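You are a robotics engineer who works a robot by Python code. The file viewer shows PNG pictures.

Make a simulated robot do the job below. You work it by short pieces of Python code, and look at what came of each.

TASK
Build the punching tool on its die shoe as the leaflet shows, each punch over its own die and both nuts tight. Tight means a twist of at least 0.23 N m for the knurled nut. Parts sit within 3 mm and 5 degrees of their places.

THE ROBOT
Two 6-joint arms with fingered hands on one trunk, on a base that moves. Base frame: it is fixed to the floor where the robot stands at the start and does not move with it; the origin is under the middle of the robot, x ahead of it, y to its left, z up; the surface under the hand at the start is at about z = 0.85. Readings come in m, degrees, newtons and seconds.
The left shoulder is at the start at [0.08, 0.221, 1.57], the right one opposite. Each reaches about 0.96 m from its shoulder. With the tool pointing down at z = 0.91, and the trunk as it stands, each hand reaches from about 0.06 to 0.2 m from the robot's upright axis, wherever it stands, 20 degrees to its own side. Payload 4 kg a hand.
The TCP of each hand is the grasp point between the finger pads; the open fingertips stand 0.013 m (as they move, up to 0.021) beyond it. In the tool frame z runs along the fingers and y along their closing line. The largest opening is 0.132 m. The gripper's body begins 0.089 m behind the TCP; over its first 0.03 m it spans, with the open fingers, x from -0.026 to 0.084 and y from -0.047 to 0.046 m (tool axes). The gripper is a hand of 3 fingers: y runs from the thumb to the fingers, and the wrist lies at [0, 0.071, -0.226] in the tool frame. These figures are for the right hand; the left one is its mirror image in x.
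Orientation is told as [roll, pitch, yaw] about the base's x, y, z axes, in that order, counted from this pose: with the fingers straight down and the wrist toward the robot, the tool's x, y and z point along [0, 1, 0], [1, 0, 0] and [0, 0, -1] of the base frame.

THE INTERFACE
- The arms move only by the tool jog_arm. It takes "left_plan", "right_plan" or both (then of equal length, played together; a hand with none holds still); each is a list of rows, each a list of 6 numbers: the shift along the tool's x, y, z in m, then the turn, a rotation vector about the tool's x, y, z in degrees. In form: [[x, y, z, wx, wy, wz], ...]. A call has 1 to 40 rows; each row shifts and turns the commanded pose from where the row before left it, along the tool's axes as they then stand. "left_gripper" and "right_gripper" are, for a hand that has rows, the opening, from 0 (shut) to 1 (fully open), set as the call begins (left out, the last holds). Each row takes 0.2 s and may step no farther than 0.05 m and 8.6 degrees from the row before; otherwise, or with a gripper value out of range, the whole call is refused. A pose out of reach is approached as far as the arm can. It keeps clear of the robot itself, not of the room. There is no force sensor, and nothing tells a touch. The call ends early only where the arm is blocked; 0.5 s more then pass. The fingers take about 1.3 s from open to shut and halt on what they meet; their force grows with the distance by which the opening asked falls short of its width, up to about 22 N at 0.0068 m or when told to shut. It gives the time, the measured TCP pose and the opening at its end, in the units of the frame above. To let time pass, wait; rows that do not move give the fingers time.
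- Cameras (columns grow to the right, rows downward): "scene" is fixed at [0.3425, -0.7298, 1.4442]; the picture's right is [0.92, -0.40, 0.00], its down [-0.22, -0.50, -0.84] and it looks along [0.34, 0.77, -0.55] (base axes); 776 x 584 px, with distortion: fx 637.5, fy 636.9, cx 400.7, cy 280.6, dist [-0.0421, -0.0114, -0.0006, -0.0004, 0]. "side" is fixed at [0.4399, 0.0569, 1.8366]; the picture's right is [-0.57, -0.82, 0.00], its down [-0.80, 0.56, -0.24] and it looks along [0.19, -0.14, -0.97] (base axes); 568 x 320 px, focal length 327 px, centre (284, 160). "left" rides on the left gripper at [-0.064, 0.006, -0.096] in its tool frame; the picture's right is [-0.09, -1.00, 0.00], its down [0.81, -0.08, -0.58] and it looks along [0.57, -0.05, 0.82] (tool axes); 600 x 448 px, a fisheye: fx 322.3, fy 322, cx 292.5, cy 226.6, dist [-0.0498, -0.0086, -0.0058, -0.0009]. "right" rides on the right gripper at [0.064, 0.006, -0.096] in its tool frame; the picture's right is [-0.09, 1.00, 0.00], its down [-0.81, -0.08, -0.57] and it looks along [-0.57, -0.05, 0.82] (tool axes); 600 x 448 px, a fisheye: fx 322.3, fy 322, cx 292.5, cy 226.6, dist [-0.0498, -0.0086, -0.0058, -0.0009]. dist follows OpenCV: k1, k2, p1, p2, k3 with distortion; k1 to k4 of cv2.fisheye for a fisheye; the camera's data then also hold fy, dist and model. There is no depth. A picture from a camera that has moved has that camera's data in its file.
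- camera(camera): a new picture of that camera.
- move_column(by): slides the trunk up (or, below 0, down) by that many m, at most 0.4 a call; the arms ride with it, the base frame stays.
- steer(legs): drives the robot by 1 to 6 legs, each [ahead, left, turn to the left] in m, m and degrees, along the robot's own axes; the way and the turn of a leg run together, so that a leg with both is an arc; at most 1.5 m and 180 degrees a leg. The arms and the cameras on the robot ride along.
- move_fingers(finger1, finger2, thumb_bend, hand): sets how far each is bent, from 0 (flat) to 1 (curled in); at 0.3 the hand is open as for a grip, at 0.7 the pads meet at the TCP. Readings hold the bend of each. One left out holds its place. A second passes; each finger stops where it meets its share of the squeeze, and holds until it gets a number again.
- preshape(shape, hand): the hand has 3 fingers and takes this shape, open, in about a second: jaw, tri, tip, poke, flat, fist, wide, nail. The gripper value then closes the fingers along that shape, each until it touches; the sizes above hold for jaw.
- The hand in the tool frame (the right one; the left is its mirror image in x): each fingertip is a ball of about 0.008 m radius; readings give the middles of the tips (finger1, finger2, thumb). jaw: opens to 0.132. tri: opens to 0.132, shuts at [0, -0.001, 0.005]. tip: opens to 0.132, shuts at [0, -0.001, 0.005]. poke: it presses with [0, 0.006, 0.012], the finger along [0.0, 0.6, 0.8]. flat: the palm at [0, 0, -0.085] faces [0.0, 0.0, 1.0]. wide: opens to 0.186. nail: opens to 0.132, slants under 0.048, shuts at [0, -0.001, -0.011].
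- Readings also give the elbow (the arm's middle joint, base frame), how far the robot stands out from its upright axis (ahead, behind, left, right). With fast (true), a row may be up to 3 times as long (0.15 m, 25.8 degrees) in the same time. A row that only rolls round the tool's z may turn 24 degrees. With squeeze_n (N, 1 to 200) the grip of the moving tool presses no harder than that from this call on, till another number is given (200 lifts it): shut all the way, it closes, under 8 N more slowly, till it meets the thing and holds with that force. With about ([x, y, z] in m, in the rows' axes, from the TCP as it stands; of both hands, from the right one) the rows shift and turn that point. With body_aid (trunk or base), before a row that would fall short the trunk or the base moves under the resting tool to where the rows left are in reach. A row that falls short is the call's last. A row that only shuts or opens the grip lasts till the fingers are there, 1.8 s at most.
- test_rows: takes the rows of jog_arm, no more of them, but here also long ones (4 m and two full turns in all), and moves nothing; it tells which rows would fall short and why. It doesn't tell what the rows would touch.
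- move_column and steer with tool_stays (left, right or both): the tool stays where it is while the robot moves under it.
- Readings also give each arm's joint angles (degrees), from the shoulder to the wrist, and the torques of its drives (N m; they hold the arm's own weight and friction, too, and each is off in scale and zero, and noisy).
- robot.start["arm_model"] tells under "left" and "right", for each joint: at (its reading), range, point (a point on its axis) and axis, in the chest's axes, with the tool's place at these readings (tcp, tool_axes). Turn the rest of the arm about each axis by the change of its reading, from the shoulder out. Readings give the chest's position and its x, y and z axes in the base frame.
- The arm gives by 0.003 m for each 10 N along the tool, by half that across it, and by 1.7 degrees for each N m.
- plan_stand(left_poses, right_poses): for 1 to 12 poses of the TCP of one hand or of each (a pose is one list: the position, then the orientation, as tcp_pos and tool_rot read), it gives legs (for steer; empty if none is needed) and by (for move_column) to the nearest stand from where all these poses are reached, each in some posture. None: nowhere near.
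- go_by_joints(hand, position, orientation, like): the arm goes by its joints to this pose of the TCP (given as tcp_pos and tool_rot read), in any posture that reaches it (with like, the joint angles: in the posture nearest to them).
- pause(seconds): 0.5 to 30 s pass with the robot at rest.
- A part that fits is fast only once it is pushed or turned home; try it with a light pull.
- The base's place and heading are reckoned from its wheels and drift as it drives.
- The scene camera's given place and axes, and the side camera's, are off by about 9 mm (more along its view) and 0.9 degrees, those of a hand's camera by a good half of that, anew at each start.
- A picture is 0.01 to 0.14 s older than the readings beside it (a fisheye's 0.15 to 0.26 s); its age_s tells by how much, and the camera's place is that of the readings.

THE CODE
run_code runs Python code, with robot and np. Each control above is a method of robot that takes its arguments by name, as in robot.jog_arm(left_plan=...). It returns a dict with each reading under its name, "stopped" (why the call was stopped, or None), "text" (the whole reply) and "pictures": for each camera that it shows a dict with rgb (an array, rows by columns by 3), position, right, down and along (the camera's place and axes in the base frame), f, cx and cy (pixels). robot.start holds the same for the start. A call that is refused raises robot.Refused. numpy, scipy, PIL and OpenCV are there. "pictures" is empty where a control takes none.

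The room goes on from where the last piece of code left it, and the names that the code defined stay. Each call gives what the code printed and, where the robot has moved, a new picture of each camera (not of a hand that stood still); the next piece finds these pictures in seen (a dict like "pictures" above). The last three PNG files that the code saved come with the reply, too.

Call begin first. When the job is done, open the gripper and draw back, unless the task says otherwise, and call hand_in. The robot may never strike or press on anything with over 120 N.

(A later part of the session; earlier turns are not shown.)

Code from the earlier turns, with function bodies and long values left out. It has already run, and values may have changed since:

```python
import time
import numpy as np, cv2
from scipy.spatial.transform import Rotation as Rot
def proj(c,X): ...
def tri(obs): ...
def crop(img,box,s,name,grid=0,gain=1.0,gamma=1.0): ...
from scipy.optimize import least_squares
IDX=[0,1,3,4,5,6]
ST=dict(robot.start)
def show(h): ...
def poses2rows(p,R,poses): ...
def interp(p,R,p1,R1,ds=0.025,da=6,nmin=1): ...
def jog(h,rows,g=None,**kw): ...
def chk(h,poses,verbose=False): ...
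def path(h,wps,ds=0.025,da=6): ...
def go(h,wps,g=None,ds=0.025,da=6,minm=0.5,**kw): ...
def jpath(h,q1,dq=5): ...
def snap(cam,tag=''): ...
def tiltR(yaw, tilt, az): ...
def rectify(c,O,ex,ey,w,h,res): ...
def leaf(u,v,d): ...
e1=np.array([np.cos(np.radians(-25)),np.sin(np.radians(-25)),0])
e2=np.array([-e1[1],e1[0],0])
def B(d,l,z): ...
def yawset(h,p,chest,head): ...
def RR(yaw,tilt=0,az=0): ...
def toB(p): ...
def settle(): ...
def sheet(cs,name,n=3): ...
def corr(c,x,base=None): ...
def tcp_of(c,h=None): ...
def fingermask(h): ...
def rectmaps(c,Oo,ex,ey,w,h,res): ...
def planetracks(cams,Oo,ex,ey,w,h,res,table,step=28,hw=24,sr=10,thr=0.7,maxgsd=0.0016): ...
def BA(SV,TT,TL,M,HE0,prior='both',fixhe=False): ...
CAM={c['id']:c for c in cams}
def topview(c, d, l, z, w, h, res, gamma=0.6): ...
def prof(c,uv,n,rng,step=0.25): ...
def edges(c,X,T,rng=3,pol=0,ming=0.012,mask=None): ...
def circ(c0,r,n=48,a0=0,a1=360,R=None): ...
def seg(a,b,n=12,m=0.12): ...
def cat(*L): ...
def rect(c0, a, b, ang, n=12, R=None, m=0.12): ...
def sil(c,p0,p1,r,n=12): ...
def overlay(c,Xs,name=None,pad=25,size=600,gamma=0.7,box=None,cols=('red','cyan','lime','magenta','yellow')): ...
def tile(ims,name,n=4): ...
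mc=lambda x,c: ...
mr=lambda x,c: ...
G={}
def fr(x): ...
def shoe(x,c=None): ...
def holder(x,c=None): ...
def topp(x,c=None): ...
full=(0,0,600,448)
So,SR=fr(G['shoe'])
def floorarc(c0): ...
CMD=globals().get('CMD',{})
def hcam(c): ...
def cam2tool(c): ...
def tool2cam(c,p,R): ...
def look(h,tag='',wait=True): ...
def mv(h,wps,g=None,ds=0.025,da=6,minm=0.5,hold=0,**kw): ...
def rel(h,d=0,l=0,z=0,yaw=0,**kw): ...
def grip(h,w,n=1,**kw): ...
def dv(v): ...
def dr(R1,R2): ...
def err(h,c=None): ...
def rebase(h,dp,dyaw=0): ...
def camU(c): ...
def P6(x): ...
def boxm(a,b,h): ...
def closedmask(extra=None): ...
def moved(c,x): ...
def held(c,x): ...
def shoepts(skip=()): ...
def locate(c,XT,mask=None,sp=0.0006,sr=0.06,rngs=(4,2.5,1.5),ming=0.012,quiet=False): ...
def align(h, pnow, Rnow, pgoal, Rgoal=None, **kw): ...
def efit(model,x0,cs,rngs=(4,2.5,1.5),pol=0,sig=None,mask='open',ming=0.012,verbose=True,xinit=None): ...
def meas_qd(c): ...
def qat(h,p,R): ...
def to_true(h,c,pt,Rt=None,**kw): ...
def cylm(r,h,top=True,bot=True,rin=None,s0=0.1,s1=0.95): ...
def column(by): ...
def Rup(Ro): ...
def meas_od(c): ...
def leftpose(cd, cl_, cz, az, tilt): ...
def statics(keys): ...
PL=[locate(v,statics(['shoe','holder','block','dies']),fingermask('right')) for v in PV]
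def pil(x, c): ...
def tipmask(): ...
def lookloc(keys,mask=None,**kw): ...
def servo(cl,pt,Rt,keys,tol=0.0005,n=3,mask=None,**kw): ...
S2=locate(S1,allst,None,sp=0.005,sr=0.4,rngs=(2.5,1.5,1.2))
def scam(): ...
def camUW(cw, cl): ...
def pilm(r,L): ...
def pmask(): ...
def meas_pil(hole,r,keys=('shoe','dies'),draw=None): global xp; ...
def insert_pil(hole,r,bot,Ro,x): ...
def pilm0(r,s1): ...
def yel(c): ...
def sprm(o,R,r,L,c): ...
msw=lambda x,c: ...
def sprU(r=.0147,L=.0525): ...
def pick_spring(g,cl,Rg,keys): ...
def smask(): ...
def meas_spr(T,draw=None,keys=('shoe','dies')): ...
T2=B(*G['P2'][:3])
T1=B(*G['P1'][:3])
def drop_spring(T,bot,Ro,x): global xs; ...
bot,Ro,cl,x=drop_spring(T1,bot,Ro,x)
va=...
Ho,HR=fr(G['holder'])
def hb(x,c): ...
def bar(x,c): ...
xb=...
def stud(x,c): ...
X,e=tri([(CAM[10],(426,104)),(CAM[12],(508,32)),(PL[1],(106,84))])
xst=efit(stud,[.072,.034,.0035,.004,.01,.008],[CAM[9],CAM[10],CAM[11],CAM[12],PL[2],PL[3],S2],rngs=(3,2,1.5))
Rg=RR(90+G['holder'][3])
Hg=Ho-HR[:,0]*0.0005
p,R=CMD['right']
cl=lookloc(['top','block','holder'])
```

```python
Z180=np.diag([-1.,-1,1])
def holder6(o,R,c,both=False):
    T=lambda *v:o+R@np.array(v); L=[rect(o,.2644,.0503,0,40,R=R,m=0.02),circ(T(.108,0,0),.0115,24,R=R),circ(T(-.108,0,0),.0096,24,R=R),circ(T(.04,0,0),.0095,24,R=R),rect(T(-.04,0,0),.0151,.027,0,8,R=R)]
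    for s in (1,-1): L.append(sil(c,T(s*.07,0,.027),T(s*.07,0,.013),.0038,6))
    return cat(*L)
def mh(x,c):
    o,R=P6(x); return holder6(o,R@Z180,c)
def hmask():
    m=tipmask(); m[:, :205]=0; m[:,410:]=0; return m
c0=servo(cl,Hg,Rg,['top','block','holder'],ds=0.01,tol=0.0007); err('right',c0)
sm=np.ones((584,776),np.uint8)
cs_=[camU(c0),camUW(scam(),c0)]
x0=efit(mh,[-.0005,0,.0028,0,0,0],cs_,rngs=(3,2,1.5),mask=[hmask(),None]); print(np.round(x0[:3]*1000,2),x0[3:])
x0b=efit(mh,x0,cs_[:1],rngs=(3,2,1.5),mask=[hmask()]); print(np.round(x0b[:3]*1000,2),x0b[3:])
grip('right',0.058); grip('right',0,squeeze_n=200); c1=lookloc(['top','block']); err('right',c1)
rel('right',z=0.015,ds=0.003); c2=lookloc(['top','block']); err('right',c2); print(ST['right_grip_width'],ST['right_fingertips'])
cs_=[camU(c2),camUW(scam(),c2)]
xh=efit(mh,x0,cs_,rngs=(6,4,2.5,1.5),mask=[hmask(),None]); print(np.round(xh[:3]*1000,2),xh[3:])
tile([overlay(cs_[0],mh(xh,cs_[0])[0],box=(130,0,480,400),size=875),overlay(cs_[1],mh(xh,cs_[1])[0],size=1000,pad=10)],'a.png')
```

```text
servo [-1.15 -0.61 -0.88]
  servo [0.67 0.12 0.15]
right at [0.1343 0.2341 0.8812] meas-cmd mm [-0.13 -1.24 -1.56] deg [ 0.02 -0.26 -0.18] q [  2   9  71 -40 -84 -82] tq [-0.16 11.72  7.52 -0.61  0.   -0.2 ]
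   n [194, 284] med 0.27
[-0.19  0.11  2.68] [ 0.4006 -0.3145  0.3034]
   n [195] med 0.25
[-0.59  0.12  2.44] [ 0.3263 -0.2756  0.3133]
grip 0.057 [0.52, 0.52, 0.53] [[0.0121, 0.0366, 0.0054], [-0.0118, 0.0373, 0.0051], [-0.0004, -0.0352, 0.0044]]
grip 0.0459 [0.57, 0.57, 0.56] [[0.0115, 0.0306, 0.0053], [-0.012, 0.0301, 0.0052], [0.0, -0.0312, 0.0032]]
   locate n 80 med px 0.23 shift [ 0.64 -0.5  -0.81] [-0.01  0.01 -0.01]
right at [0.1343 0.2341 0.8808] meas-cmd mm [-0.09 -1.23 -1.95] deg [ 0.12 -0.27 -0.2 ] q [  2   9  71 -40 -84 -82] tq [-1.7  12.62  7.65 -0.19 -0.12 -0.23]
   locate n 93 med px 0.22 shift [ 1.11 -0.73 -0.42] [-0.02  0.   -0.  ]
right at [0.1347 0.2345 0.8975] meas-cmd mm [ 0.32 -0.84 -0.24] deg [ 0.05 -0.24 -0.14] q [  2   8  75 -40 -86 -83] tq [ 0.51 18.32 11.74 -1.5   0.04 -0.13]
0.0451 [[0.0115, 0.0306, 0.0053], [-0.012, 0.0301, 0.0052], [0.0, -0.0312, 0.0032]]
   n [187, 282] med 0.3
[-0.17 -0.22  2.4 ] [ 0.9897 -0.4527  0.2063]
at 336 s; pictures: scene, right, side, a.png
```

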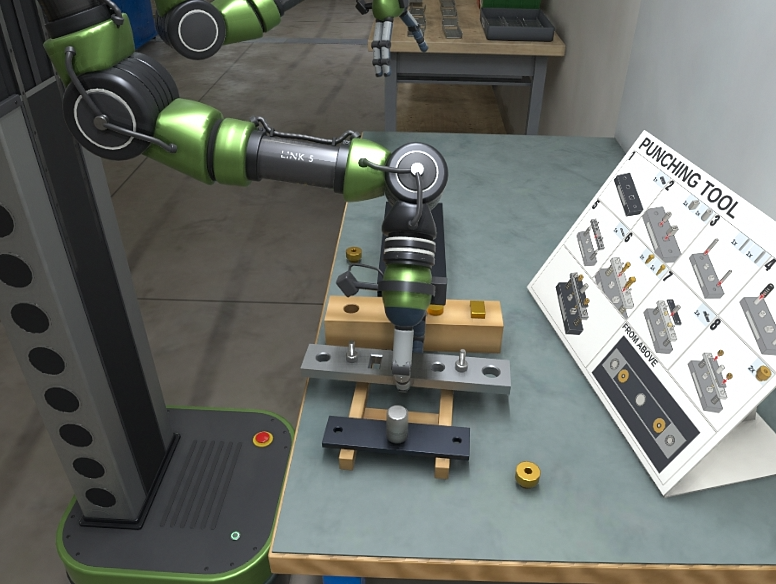

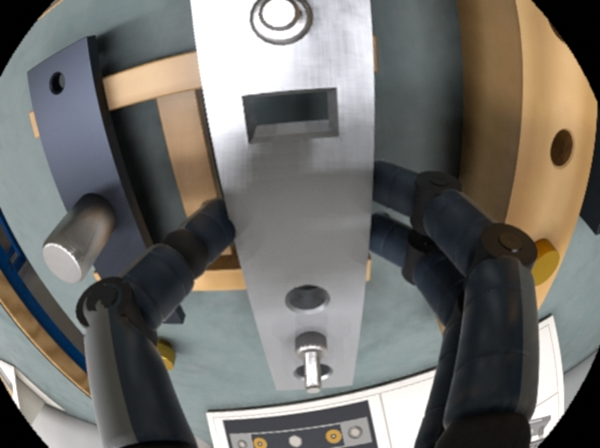

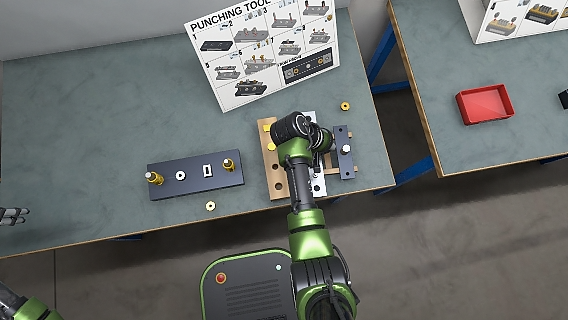

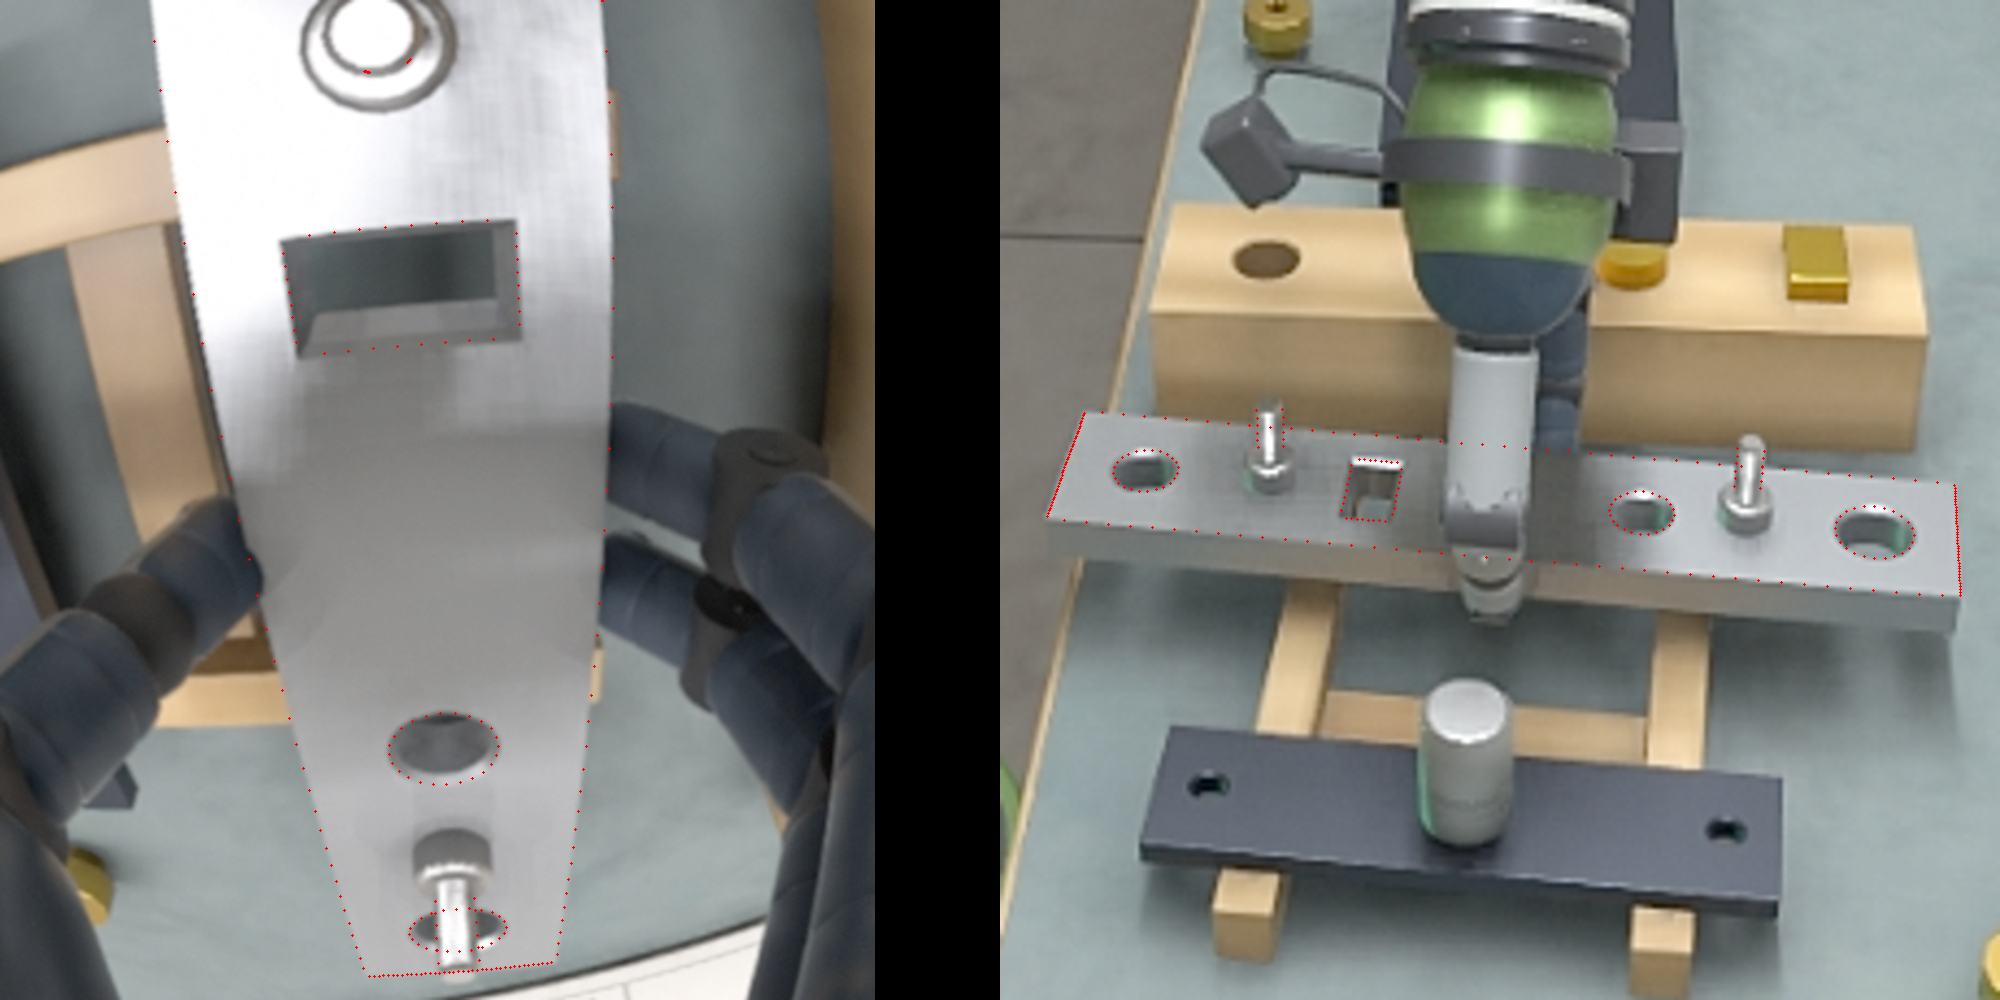

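```python
lib10 = r'''
TRES=0.0006
def texrect(c,m=None):
    uv,dist,cosi=rectmaps(c,B(0,0,0.8498),e2,e1,1.1,0.55,TRES)
    m=fingermask(c['cam']) if m is None else m*1; rgb=c['rgb'].astype(np.float32)
    yy,xx=np.mgrid[:448,:600]; m[np.hypot(xx-292.5,yy-226.6)>312]=0; m[:3]=0;m[-3:]=0;m[:,:3]=0;m[:,-3:]=0
    b=cv2.GaussianBlur(rgb,(0,0),1.0); gr=b[...,1]/(b[...,0]+1); gb=b[...,1]/(b[...,2]+1)
    t=((gr>1.04)&(gr<1.3)&(gb>0.96)&(gb<1.15)&(b[...,1]>45)).astype(np.uint8)
    m=m*cv2.erode(cv2.morphologyEx(t,cv2.MORPH_CLOSE,np.ones((3,3))),np.ones((9,9)))
    g=np.log(cv2.remap(rgb.mean(2),uv[...,0],uv[...,1],cv2.INTER_CUBIC).clip(5,300)); gsd=dist/322/np.sqrt(cosi+1e-6)
    mm=(cv2.remap(m,uv[...,0],uv[...,1],cv2.INTER_NEAREST)>0)&(gsd<0.0018)&(cosi>0.4); mf=mm.astype(np.float32)
    bl=lambda s: cv2.GaussianBlur(g*mf,(0,0),s)/(cv2.GaussianBlur(mf,(0,0),s)+1e-4)
    return (bl(1.3)-bl(6))*mf,mm,gsd
def texmatch(c,m=None,step=24,hw=22,sr=8,thr=0.6):
    g,mm,gsd=texrect(c,m); X=[];U=[]; e=hw+sr; Hh,W=g.shape; Oo=B(0,0,0.8498)
    for y in range(e,Hh-e,step):
        for x in range(e,W-e,step):
            if not(mm[y-hw-2:y+hw+3,x-hw-2:x+hw+3].all() and MAPM[y-hw:y+hw+1,x-hw:x+hw+1].all()): continue
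            s=cv2.matchTemplate(g[y-e:y+e+1,x-e:x+e+1],MAP[y-hw:y+hw+1,x-hw:x+hw+1],cv2.TM_CCOEFF_NORMED); j,k=np.unravel_index(s.argmax(),s.shape)
            if s[j,k]<thr or min(j,k)==0 or max(j,k)==2*sr: continue
            gv=np.array([s[j,k+1]-s[j,k-1],s[j+1,k]-s[j-1,k]])/2; hxy=(s[j+1,k+1]+s[j-1,k-1]-s[j+1,k-1]-s[j-1,k+1])/4
            dd=-np.linalg.solve([[s[j,k+1]+s[j,k-1]-2*s[j,k],hxy],[hxy,s[j+1,k]+s[j-1,k]-2*s[j,k]]],gv)
            if np.abs(dd).max()>1: continue
            X.append(Oo+x*TRES*e2+y*TRES*e1); U.append(proj(c,Oo+(x+k-sr+dd[0])*TRES*e2+(y+j-sr+dd[1])*TRES*e1)[0])
    return np.array(X),np.array(U)
def loctex(c,m=None,sp=0.0008,sr=0.06,quiet=False,**kw):
    X,U=texmatch(c,m,**kw)
    if len(X)<4: print('   loctex: too few',len(X)); return c
    x=np.zeros(6); g=lambda x:(proj(moved(c,x),X)-U); w=np.ones(len(X))
    for it in range(4):
        x=least_squares(lambda x:np.r_[(g(x)*w[:,None]).ravel()/0.35,x[:3]/sp,x[3:]/sr],x,x_scale='jac').x; w=1/np.sqrt(1+(np.linalg.norm(g(x),axis=1)/0.5)**2)
    if not quiet: print('   loctex n',len(X),'med px',round(float(np.median(np.abs(g(x)))),2),'shift',dv(x[:3]),np.round(x[3:],2))
    return moved(c,x)
'''
open('lib10.py','w').write(lib10); exec(lib10)
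acc=0;wt=0
for i in range(1,14):
    g,mm,gsd=texrect(CAM[i]); w=cv2.erode(mm.astype(np.uint8),np.ones((7,7)))/gsd**3*1e-9; acc=acc+g*w; wt=wt+w
MAP=(acc/(wt+1e-9)).astype(np.float32); MAPM=wt>0
cm=closedmask([(255,120),(345,120),(360,290),(255,290)])
t0=time.time(); v=loctex(va,cm); print(time.time()-t0)
mv('right',[(Hg+[0,0,.11],Rg,0.012),(B(.135,.40,1.005),RR(130),0.015),(So+[0,0,.125],RR(180.68),0.015)],da=4)
c=look('right'); err('right',c); print(ST['right_grip_width'])
tm_=closedmask([(180,0),(385,0),(385,400),(260,400)])
cl=loctex(c,tm_); err('right',cl)
cs_=[camU(cl),camUW(scam(),cl)]
xh=efit(mh,xh,cs_,rngs=(4,2.5,1.5),mask=[hmask(),None]); print(np.round(xh[:3]*1000,2),xh[3:])
tile([overlay(cs_[0],mh(xh,cs_[0])[0],box=(130,0,480,400),size=875),overlay(cs_[1],mh(xh,cs_[1])[0],size=1000,pad=40)],'a.png')
```

```text
loctex n 102 med px 0.11 shift [-0.6   0.37  0.86] [ 0.02 -0.02 -0.07]
0.6418712139129639
right at [0.1345 0.5907 1.0068] meas-cmd mm [-0.49 -1.32  2.66] deg [ 0.11  0.15 -0.03] q [ -38   10   91  -24  -69 -140] tq [ 0.41 19.05 13.41 -0.91  1.19 -0.14]
0.045
   loctex n 207 med px 0.11 shift [ 0.89  0.78 -1.01] [-0.    0.04 -0.09]
right at [0.1354 0.5914 1.0057] meas-cmd mm [ 0.45 -0.56  1.62] deg [ 0.1   0.18 -0.12] q [ -38   10   91  -24  -69 -140] tq [ 0.41 19.05 13.41 -0.91  1.19 -0.14]
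   n [150, 246] med 0.38
[-0.77 -0.16  1.07] [ 0.0852 -0.6348  0.1855]
at 344 s; pictures: scene, right, side, a.png
```

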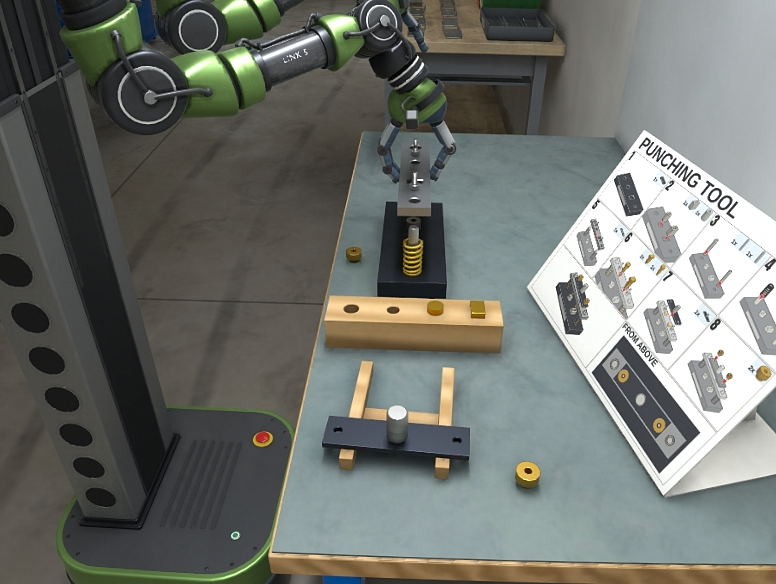

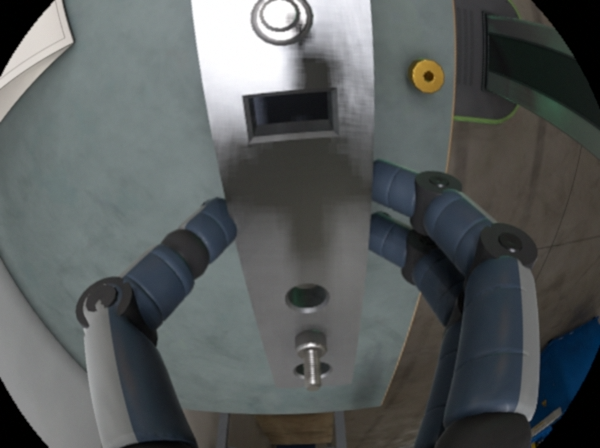

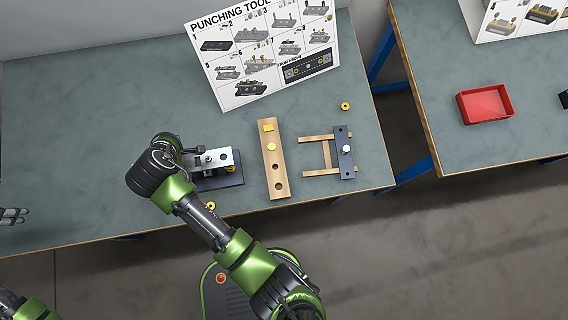

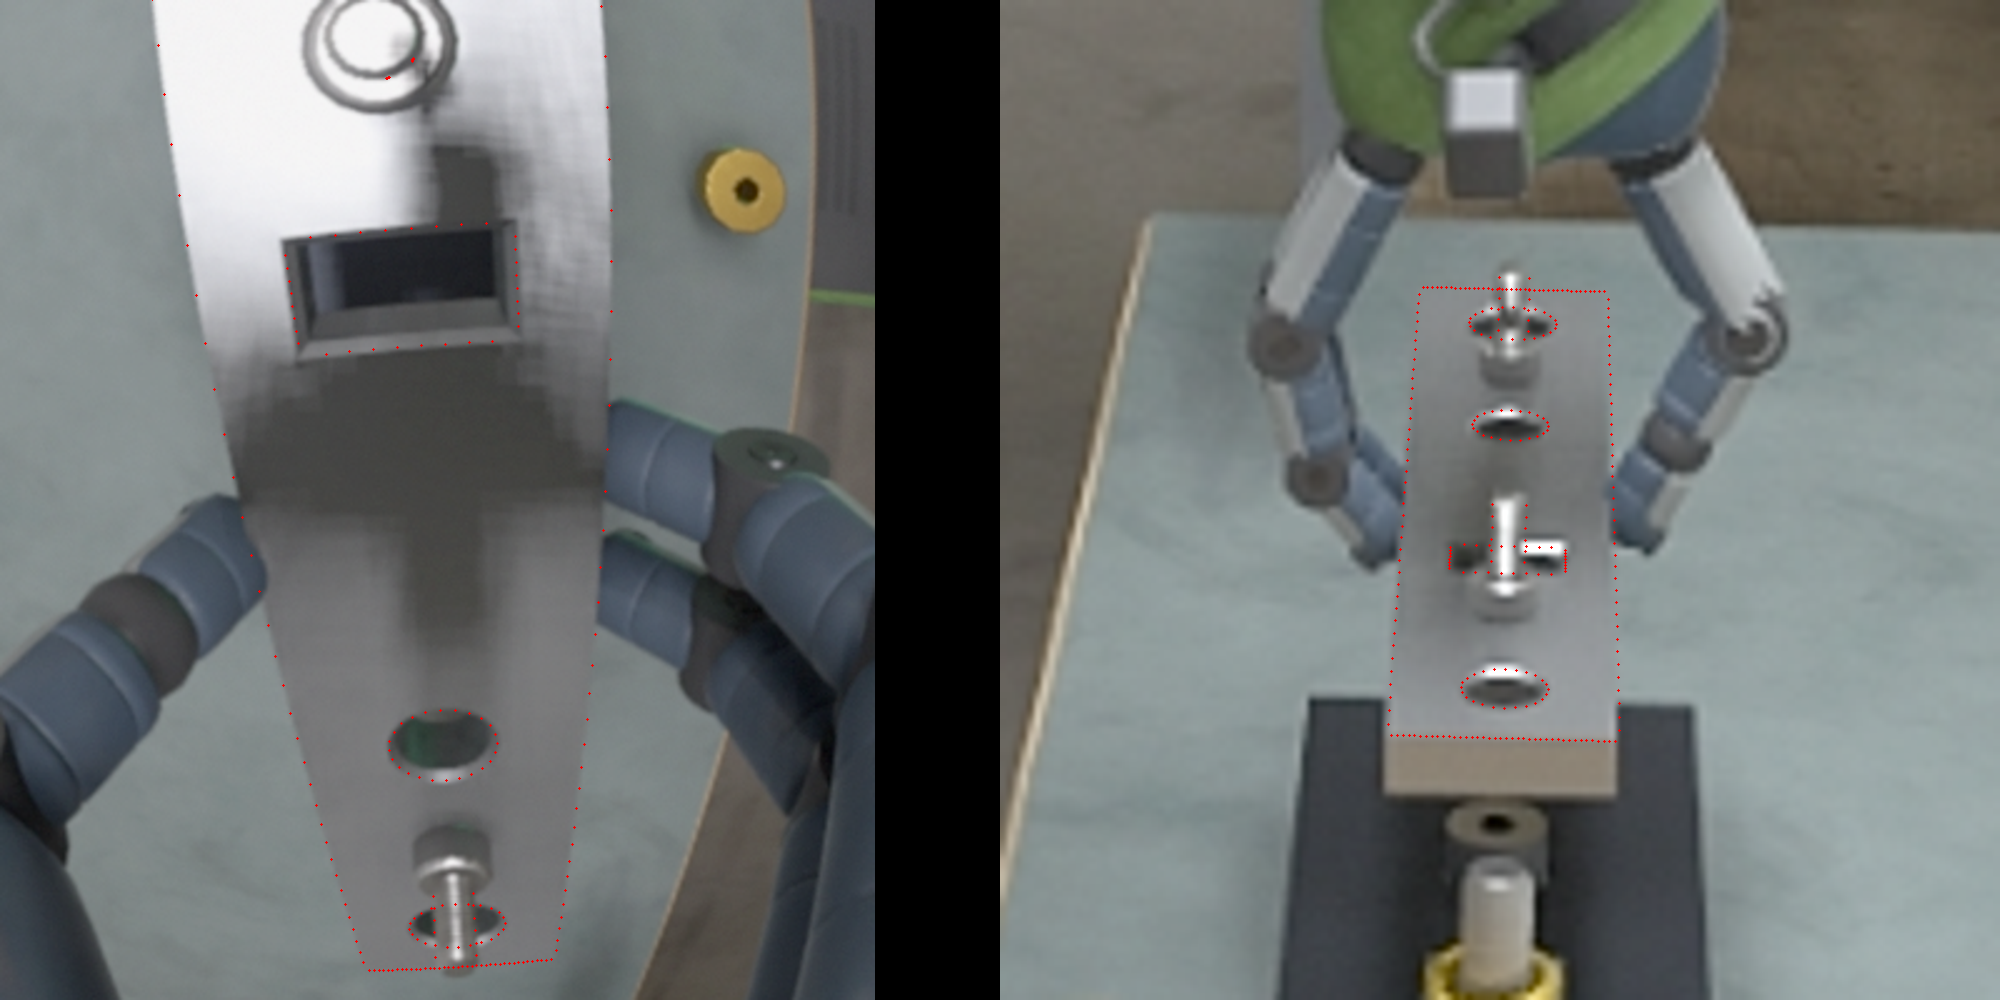

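```python
Tm=(T1+T2)/2; ax=(T2-T1); ax[2]=0; ax/=np.linalg.norm(ax); RT=np.c_[ax,np.cross([0,0,1],ax),[0,0,1]]; print(np.linalg.norm(T2-T1),toB(T1),toB(T2))
def hold_state(cl,x):
    o,R=held(cl,x); R=R@Z180; bot=o-R[:,2]*.014
    print('inhand',np.round(x[:3]*1000,2),np.round(x[3:],2),'big',dv(bot+R[:,0]*.108-T2),'small',dv(bot-R[:,0]*.108-T1),'rot',dr(R,RT),'tq',np.array(ST['right_joint torques'])[IDX]); return bot,R
def meas_h(draw=None):
    global xh
    c=look('right'); sc=scam(); cl=loctex(c,tm_,quiet=True); cs_=[camU(cl),camUW(sc,cl)]
    xh=efit(mh,xh,cs_,rngs=(3,2,1.5),mask=[hmask(),None],verbose=False); bot,R=hold_state(cl,xh)
    if draw: tile([overlay(cs_[0],mh(xh,cs_[0])[0],box=(130,0,480,400),size=875),overlay(cs_[1],mh(xh,cs_[1])[0],size=1000,pad=30)],draw)
    return bot,R,cl
bot,Rh=hold_state(cl,xh)
align('right',bot,Rh,Tm+[0,0,.010],RT,ds=0.006); bot,Rh,cl=meas_h()
align('right',bot,Rh,Tm+[0,0,.004],RT,ds=0.003); bot,Rh,cl=meas_h('a.png')
```

```text
0.21569107090638737 [0.1367 0.4843 0.9611] [0.1337 0.7    0.9621]
inhand [-0.77 -0.16  1.07] [ 0.09 -0.63  0.19] big [ 0.12  0.07 29.7 ] small [-0.   -0.24 32.73] rot [-0.54  0.09 -0.03] tq [ 0.41 19.05 13.41 -0.91  1.19 -0.14]
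inhand [-0.85 -0.14  0.97] [ 0.32 -0.66  0.18] big [-0.09  0.17  9.52] small [-0.34 -0.15 11.  ] rot [-0.12 -0.51 -0.06] tq [ 0.45 18.91 13.23 -0.84  1.26 -0.18]
inhand [-0.83 -0.15  0.79] [ 0.55 -0.7   0.2 ] big [-0.62  0.39  2.07] small [-0.83  0.07  4.  ] rot [-0.24 -0.1  -0.06] tq [ 0.7  20.14 12.67 -0.93  1.25 -0.16]
at 347 s; pictures: scene, right, side, a.png
```

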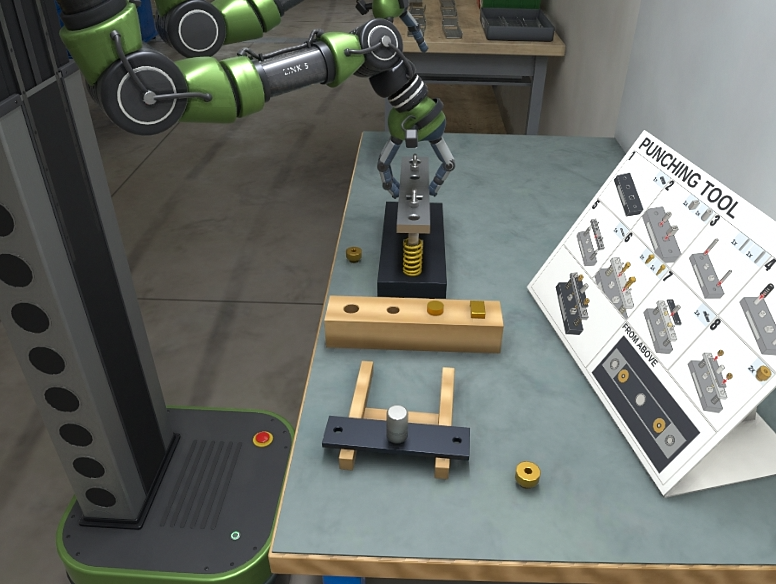

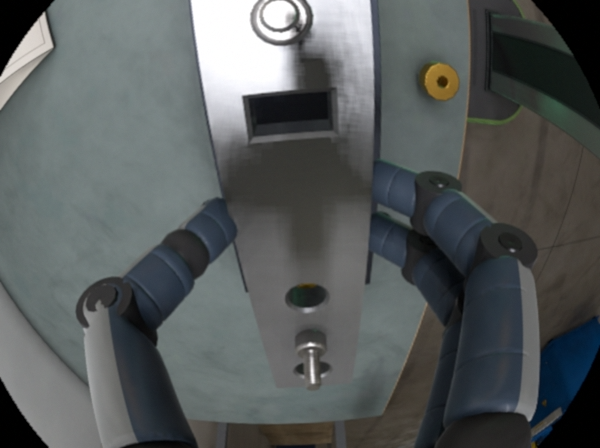

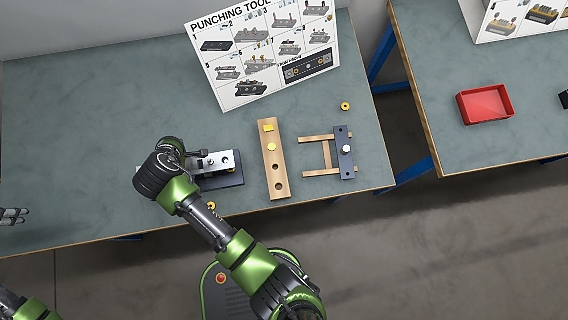

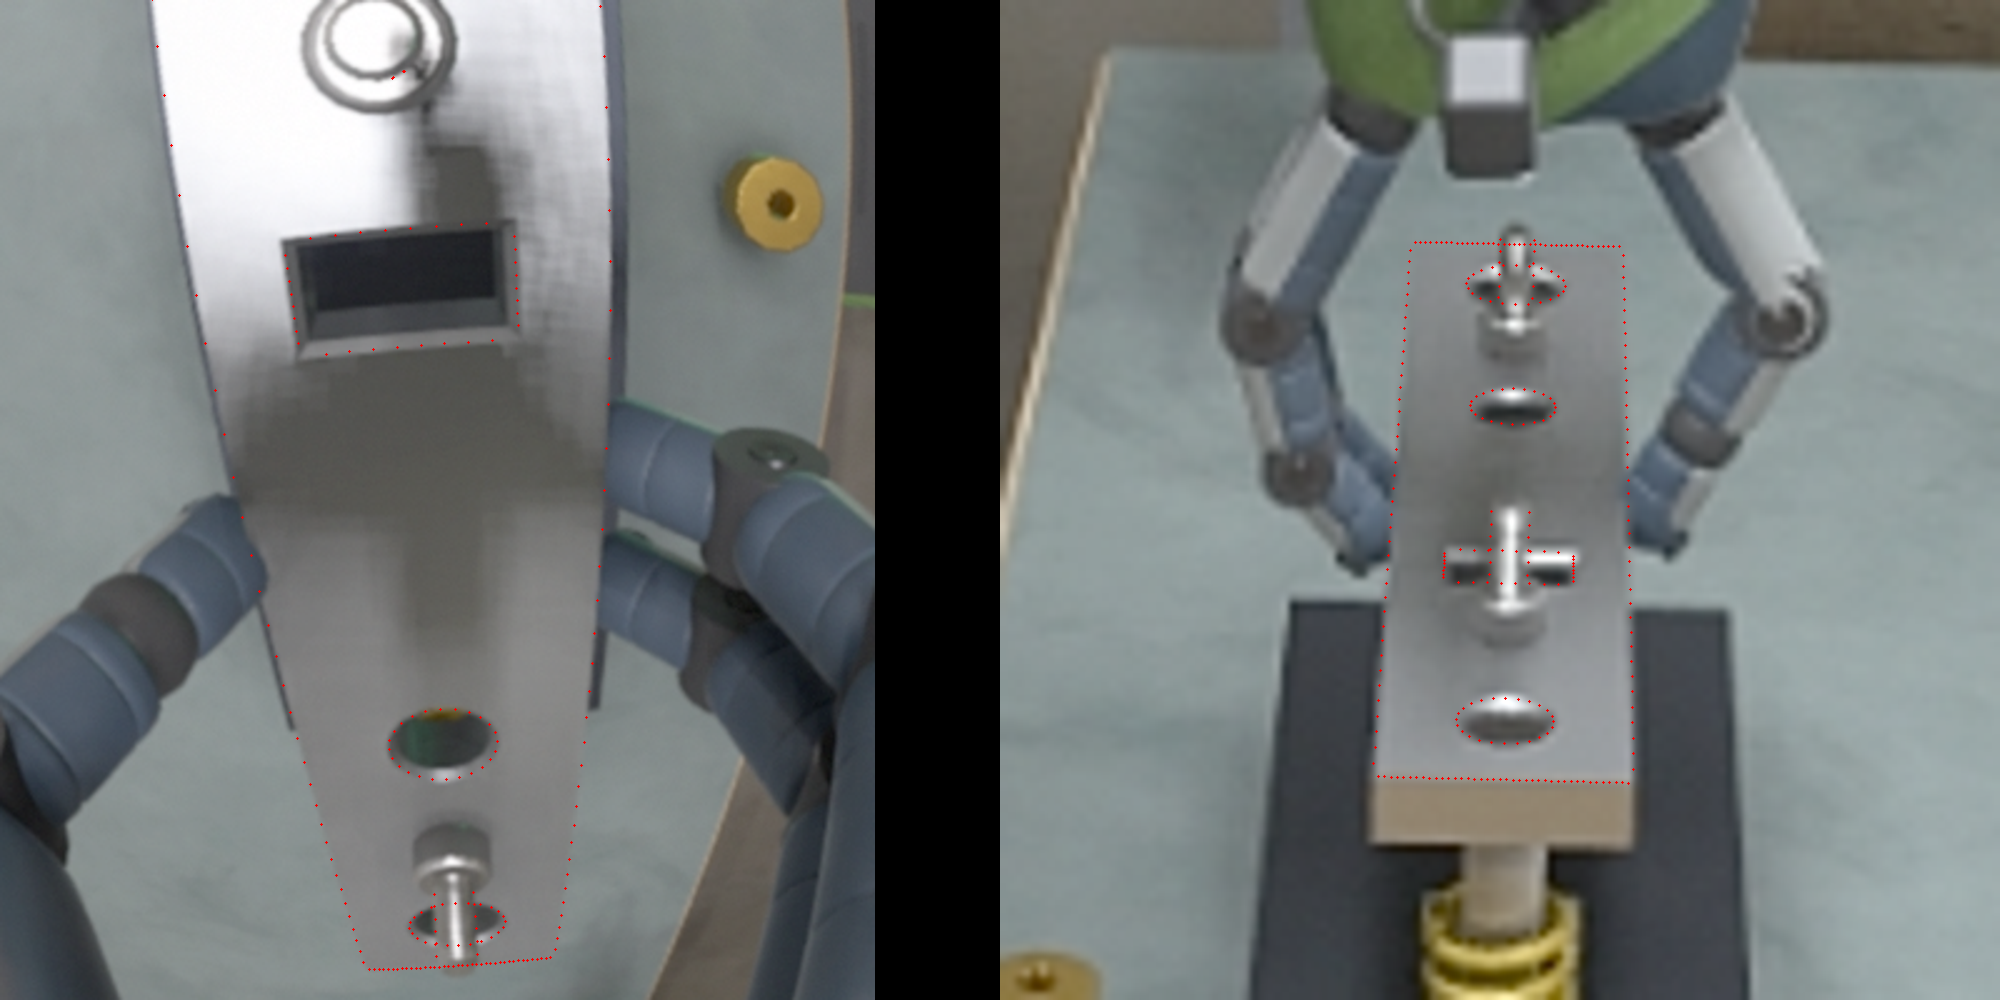

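```python
rel('right',d=0.0006,l=-0.0002,z=-0.001,ds=0.002); rel('right',z=-0.008,ds=0.0015); bot,Rh,cl=meas_h('a.png')
ok=lambda: abs(dr(Rh,RT)[0])<1.2 and xh[2]<0.002
if ok() and bot[2]<Tm[2]-0.004:
    rel('right',z=-0.009,ds=0.002); bot,Rh,cl=meas_h('a.png')
    if ok() and bot[2]<Tm[2]-0.012:
        rel('right',z=Tm[2]-0.025-bot[2],ds=0.002); bot,Rh,cl=meas_h('a.png')
err('right',cl)
```

```text
inhand [-0.71 -0.17  0.92] [ 0.73 -0.19  0.18] big [ 0.87 -0.3  -5.17] small [ 0.64 -0.61 -5.3 ] rot [ 0.31 -0.29 -0.06] tq [-1.11 19.34 12.96 -1.05  1.13 -0.2 ]
inhand [-0.75 -0.02  0.69] [ 0.35 -0.59  0.18] big [  0.24  -0.78 -15.84] small [  0.06  -1.09 -14.46] rot [-0.1   0.1  -0.05] tq [-0.29 19.38 13.11 -1.03  1.07 -0.25]
inhand [-0.8   0.21  0.56] [ 0.37 -0.54  0.13] big [  0.57   0.09 -26.08] small [  0.11  -0.22 -24.87] rot [-0.05  0.05 -0.13] tq [ 0.06 19.04 12.66 -0.89  1.11 -0.14]
right at [0.1353 0.5913 0.9496] meas-cmd mm [-0.49 -0.44  0.76] deg [-0.18  0.   -0.25] q [ -38   10   82  -26  -60 -136] tq [ 0.06 19.04 12.66 -0.89  1.11 -0.14]
at 353 s; pictures: scene, right, side, a.png
```

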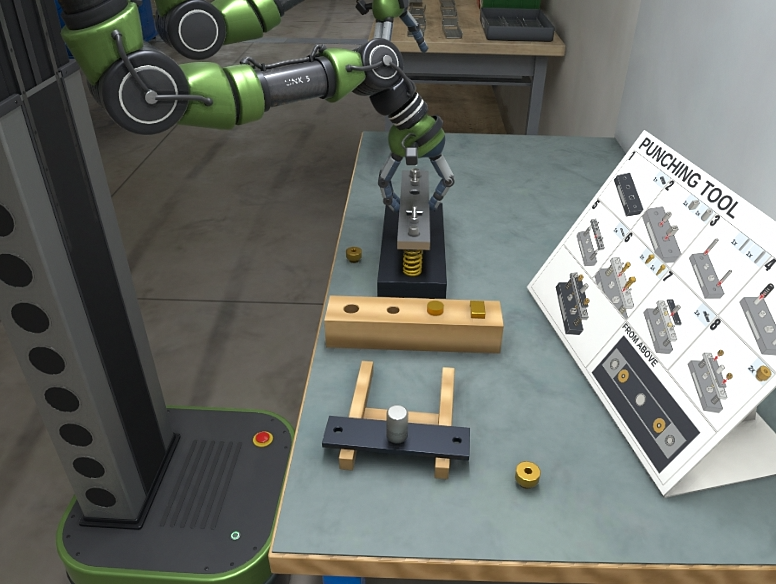

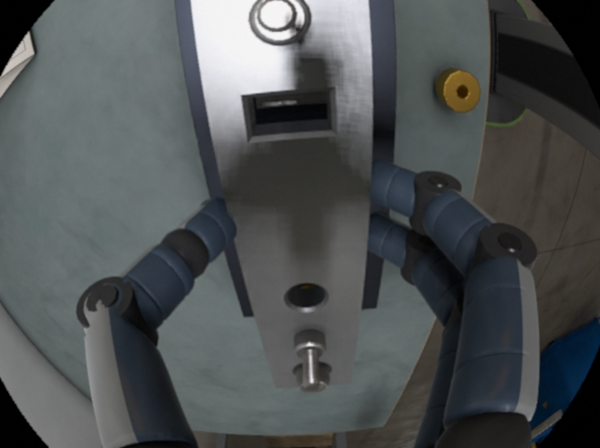

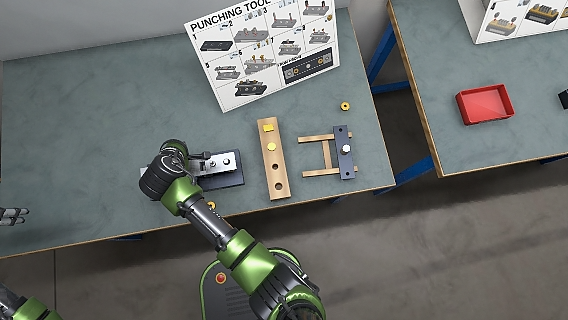

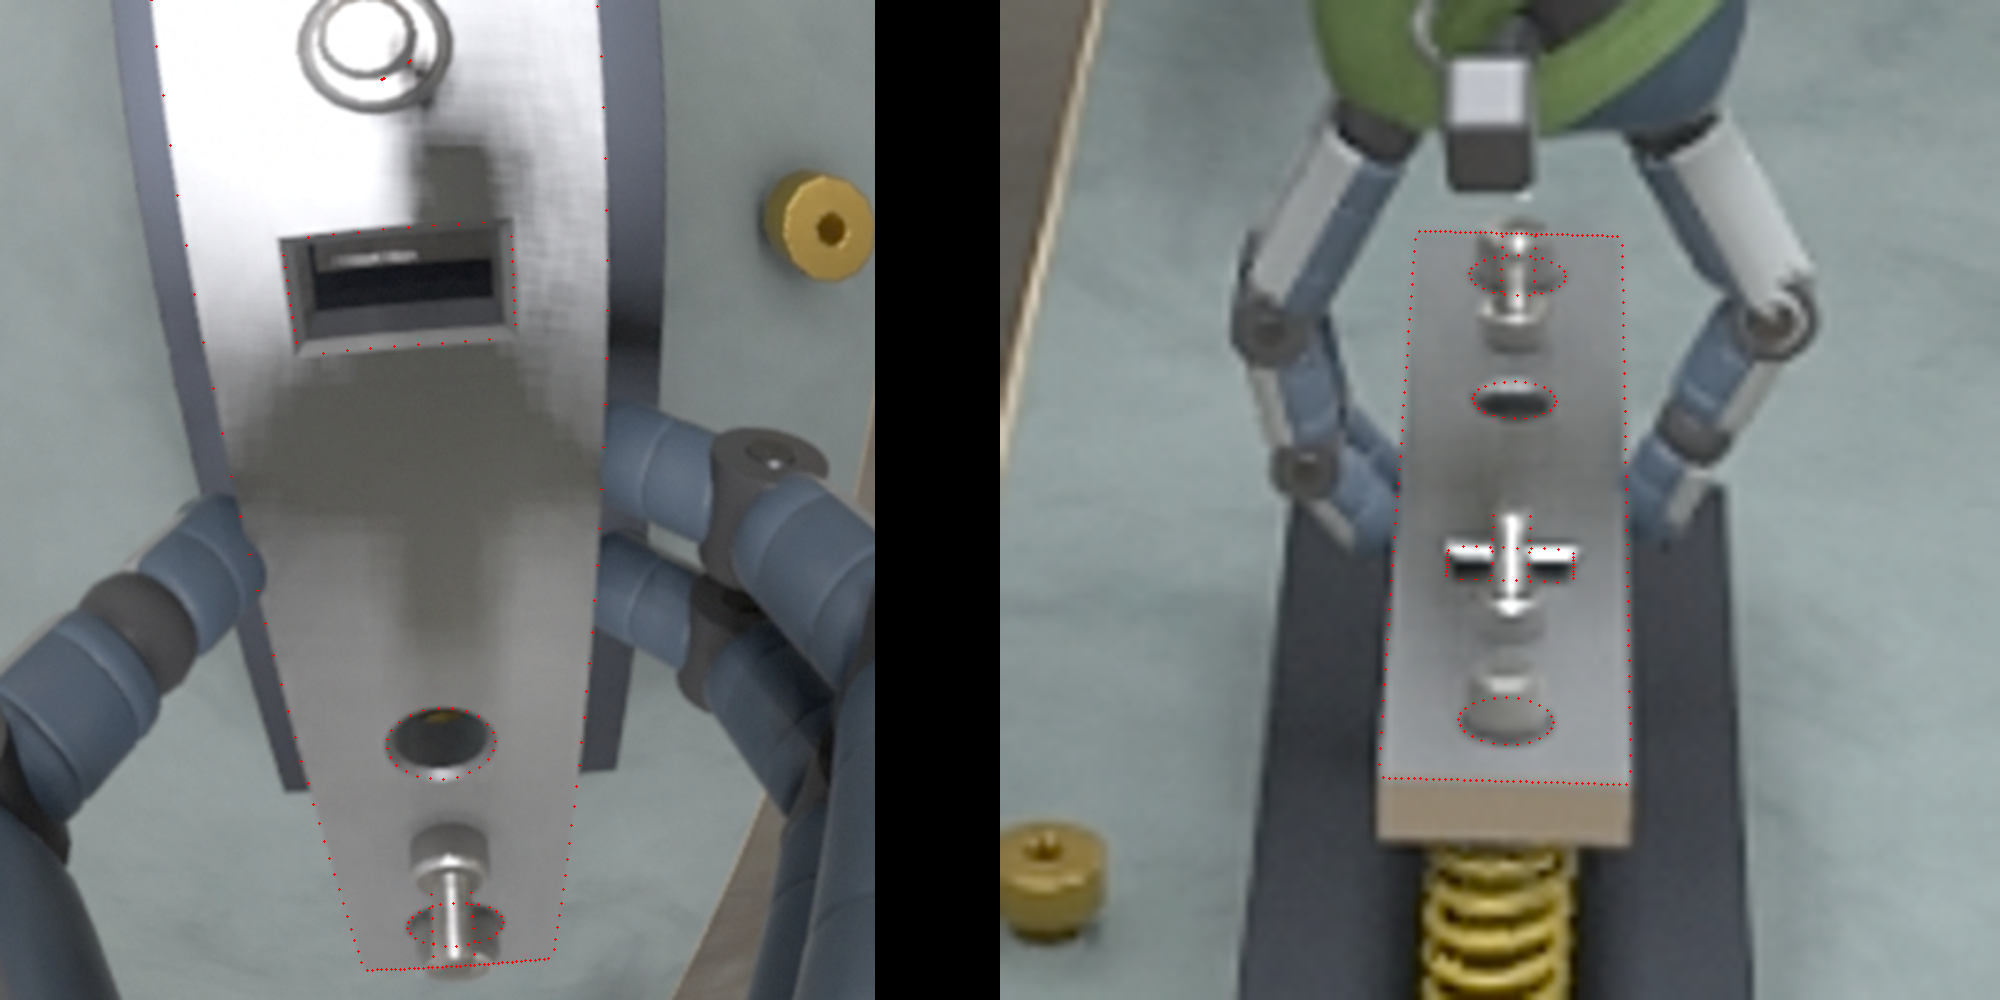

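```python
for k in range(5):
    rel('right',z=-0.0025,ds=0.0015,hold=1); bot,Rh,cl=meas_h(); err('right',cl)
    if ST['right_joint torques'][3]<8.8: break
```

```text
inhand [-0.71  0.17  0.9 ] [ 0.27 -0.55  0.16] big [  0.57  -0.17 -25.99] small [  0.41  -0.48 -24.85] rot [-0.04  0.12 -0.04] tq [ 0.77 16.74 10.39 -0.94  0.99 -0.14]
right at [0.1356 0.5911 0.9493] meas-cmd mm [-0.28 -0.61  2.98] deg [-0.14 -0.03 -0.19] q [ -38   10   81  -26  -60 -136] tq [ 0.77 16.74 10.39 -0.94  0.99 -0.14]
inhand [-0.68  0.14  1.36] [ 0.31 -0.55  0.18] big [  0.57  -0.11 -25.96] small [  0.4   -0.43 -24.88] rot [-0.02  0.04 -0.04] tq [ 0.5  14.42  9.24 -0.6   0.77 -0.16]
right at [0.1355 0.5912 0.9488] meas-cmd mm [-0.28 -0.53  5.03] deg [-0.13 -0.07 -0.21] q [ -38   10   81  -26  -60 -136] tq [ 0.5  14.42  9.24 -0.6   0.77 -0.16]
inhand [-0.64  0.26  1.8 ] [ 0.28 -0.6   0.16] big [  0.62  -0.1  -26.09] small [  0.42  -0.41 -24.92] rot [-0.04 -0.02 -0.06] tq [-0.51 12.47  6.61 -0.34  0.55 -0.12]
right at [0.1355 0.5913 0.9483] meas-cmd mm [-0.38 -0.47  7.  ] deg [-0.1  -0.16 -0.21] q [ -38   10   81  -26  -60 -136] tq [-0.51 12.47  6.61 -0.34  0.55 -0.12]
at 356 s; pictures: scene, side
```

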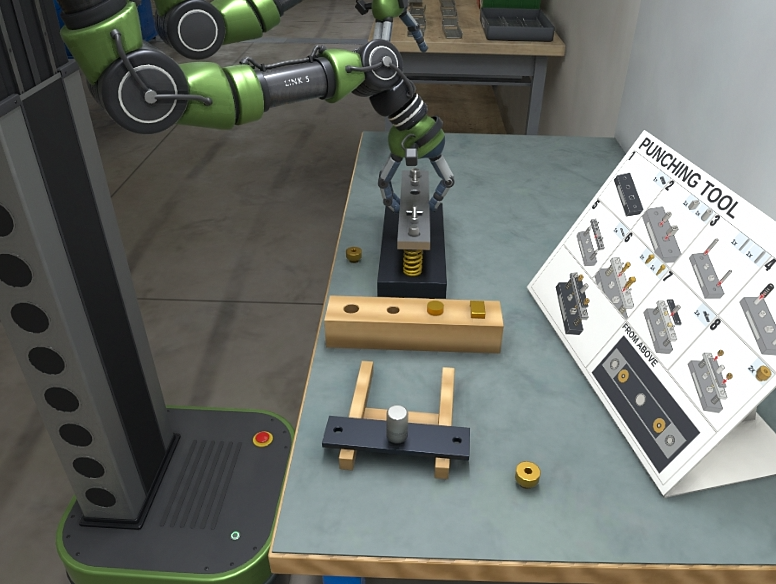

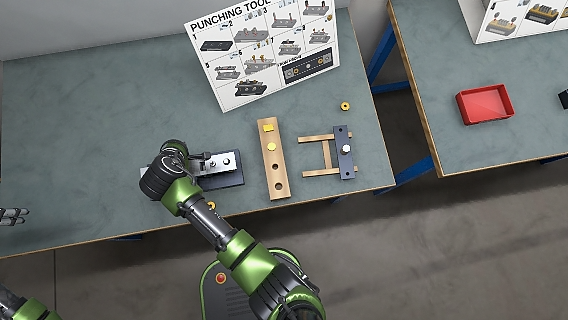

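```python
rel('right',z=0.002,ds=0.002); grip('right',0.075,n=3); rel('right',z=0.075,ds=0.012,g=1)
def look2(keys=('shoe_out',),m=None,quiet=False):
    c=look('right'); return loctex(c,m,quiet=quiet)
HV=[look2()]; err('right',HV[0])
for v,Rv in (((.12,.59,1.02),RR(110)),((.05,.59,1.0),RR(105,20,0)),((.12,.52,1.02),RR(115))):
    mv('right',[(B(*v),Rv)]); HV.append(look2())
def mhw(x,c):
    o=B(*x[:3]); R=Rot.from_rotvec(np.radians(x[3]*e1+x[4]*e2)).as_matrix()@Rot.from_euler('z',x[5]-25,degrees=True).as_matrix()
    T=lambda *v:o+R@np.array(v); return cat(rect(o,.2644,.0503,0,40,R=R,m=0.02),circ(T(.04,0,0),.0095,24,R=R),rect(T(-.04,0,0),.0151,.027,0,8,R=R))
sc=scam()
G['H']=efit(mhw,[.1355,.592,.950,0,0,90.7],HV+[sc]); print(G['H'])
tile([overlay(v,[mhw(G['H'],v)[0],shoepts(['h1','h2','rp','qp'])[0]],box=full,size=900) for v in HV],'a.png',2)
```

```text
grip 0.0742 [0.48, 0.47, 0.48] [[0.0119, 0.0449, 0.0047], [-0.0127, 0.0455, 0.0064], [0.0002, -0.0465, 0.0037]]
   loctex n 284 med px 0.11 shift [-0.48  0.23  0.48] [ 0.05  0.07 -0.04]
right at [0.1348 0.5907 1.0198] meas-cmd mm [-1.01 -0.99  1.47] deg [-0.14 -0.01 -0.22] q [ -38   10   93  -24  -71 -142] tq [-0.22 12.75  7.41 -0.39  0.59 -0.03]
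   loctex n 245 med px 0.09 shift [ 0.24 -0.4   0.46] [-0.02  0.02 -0.01]
   loctex n 54 med px 0.15 shift [-0.53 -0.35 -0.36] [-0.02  0.02 -0.06]
   loctex n 201 med px 0.1 shift [-0.49  0.17  0.43] [0.04 0.01 0.04]
   n [127, 170, 136, 147, 215] med 0.2
[ 0.1358  0.5921  0.95   -0.0858 -0.206  90.7433]
at 369 s; pictures: scene, right, side, a.png
```

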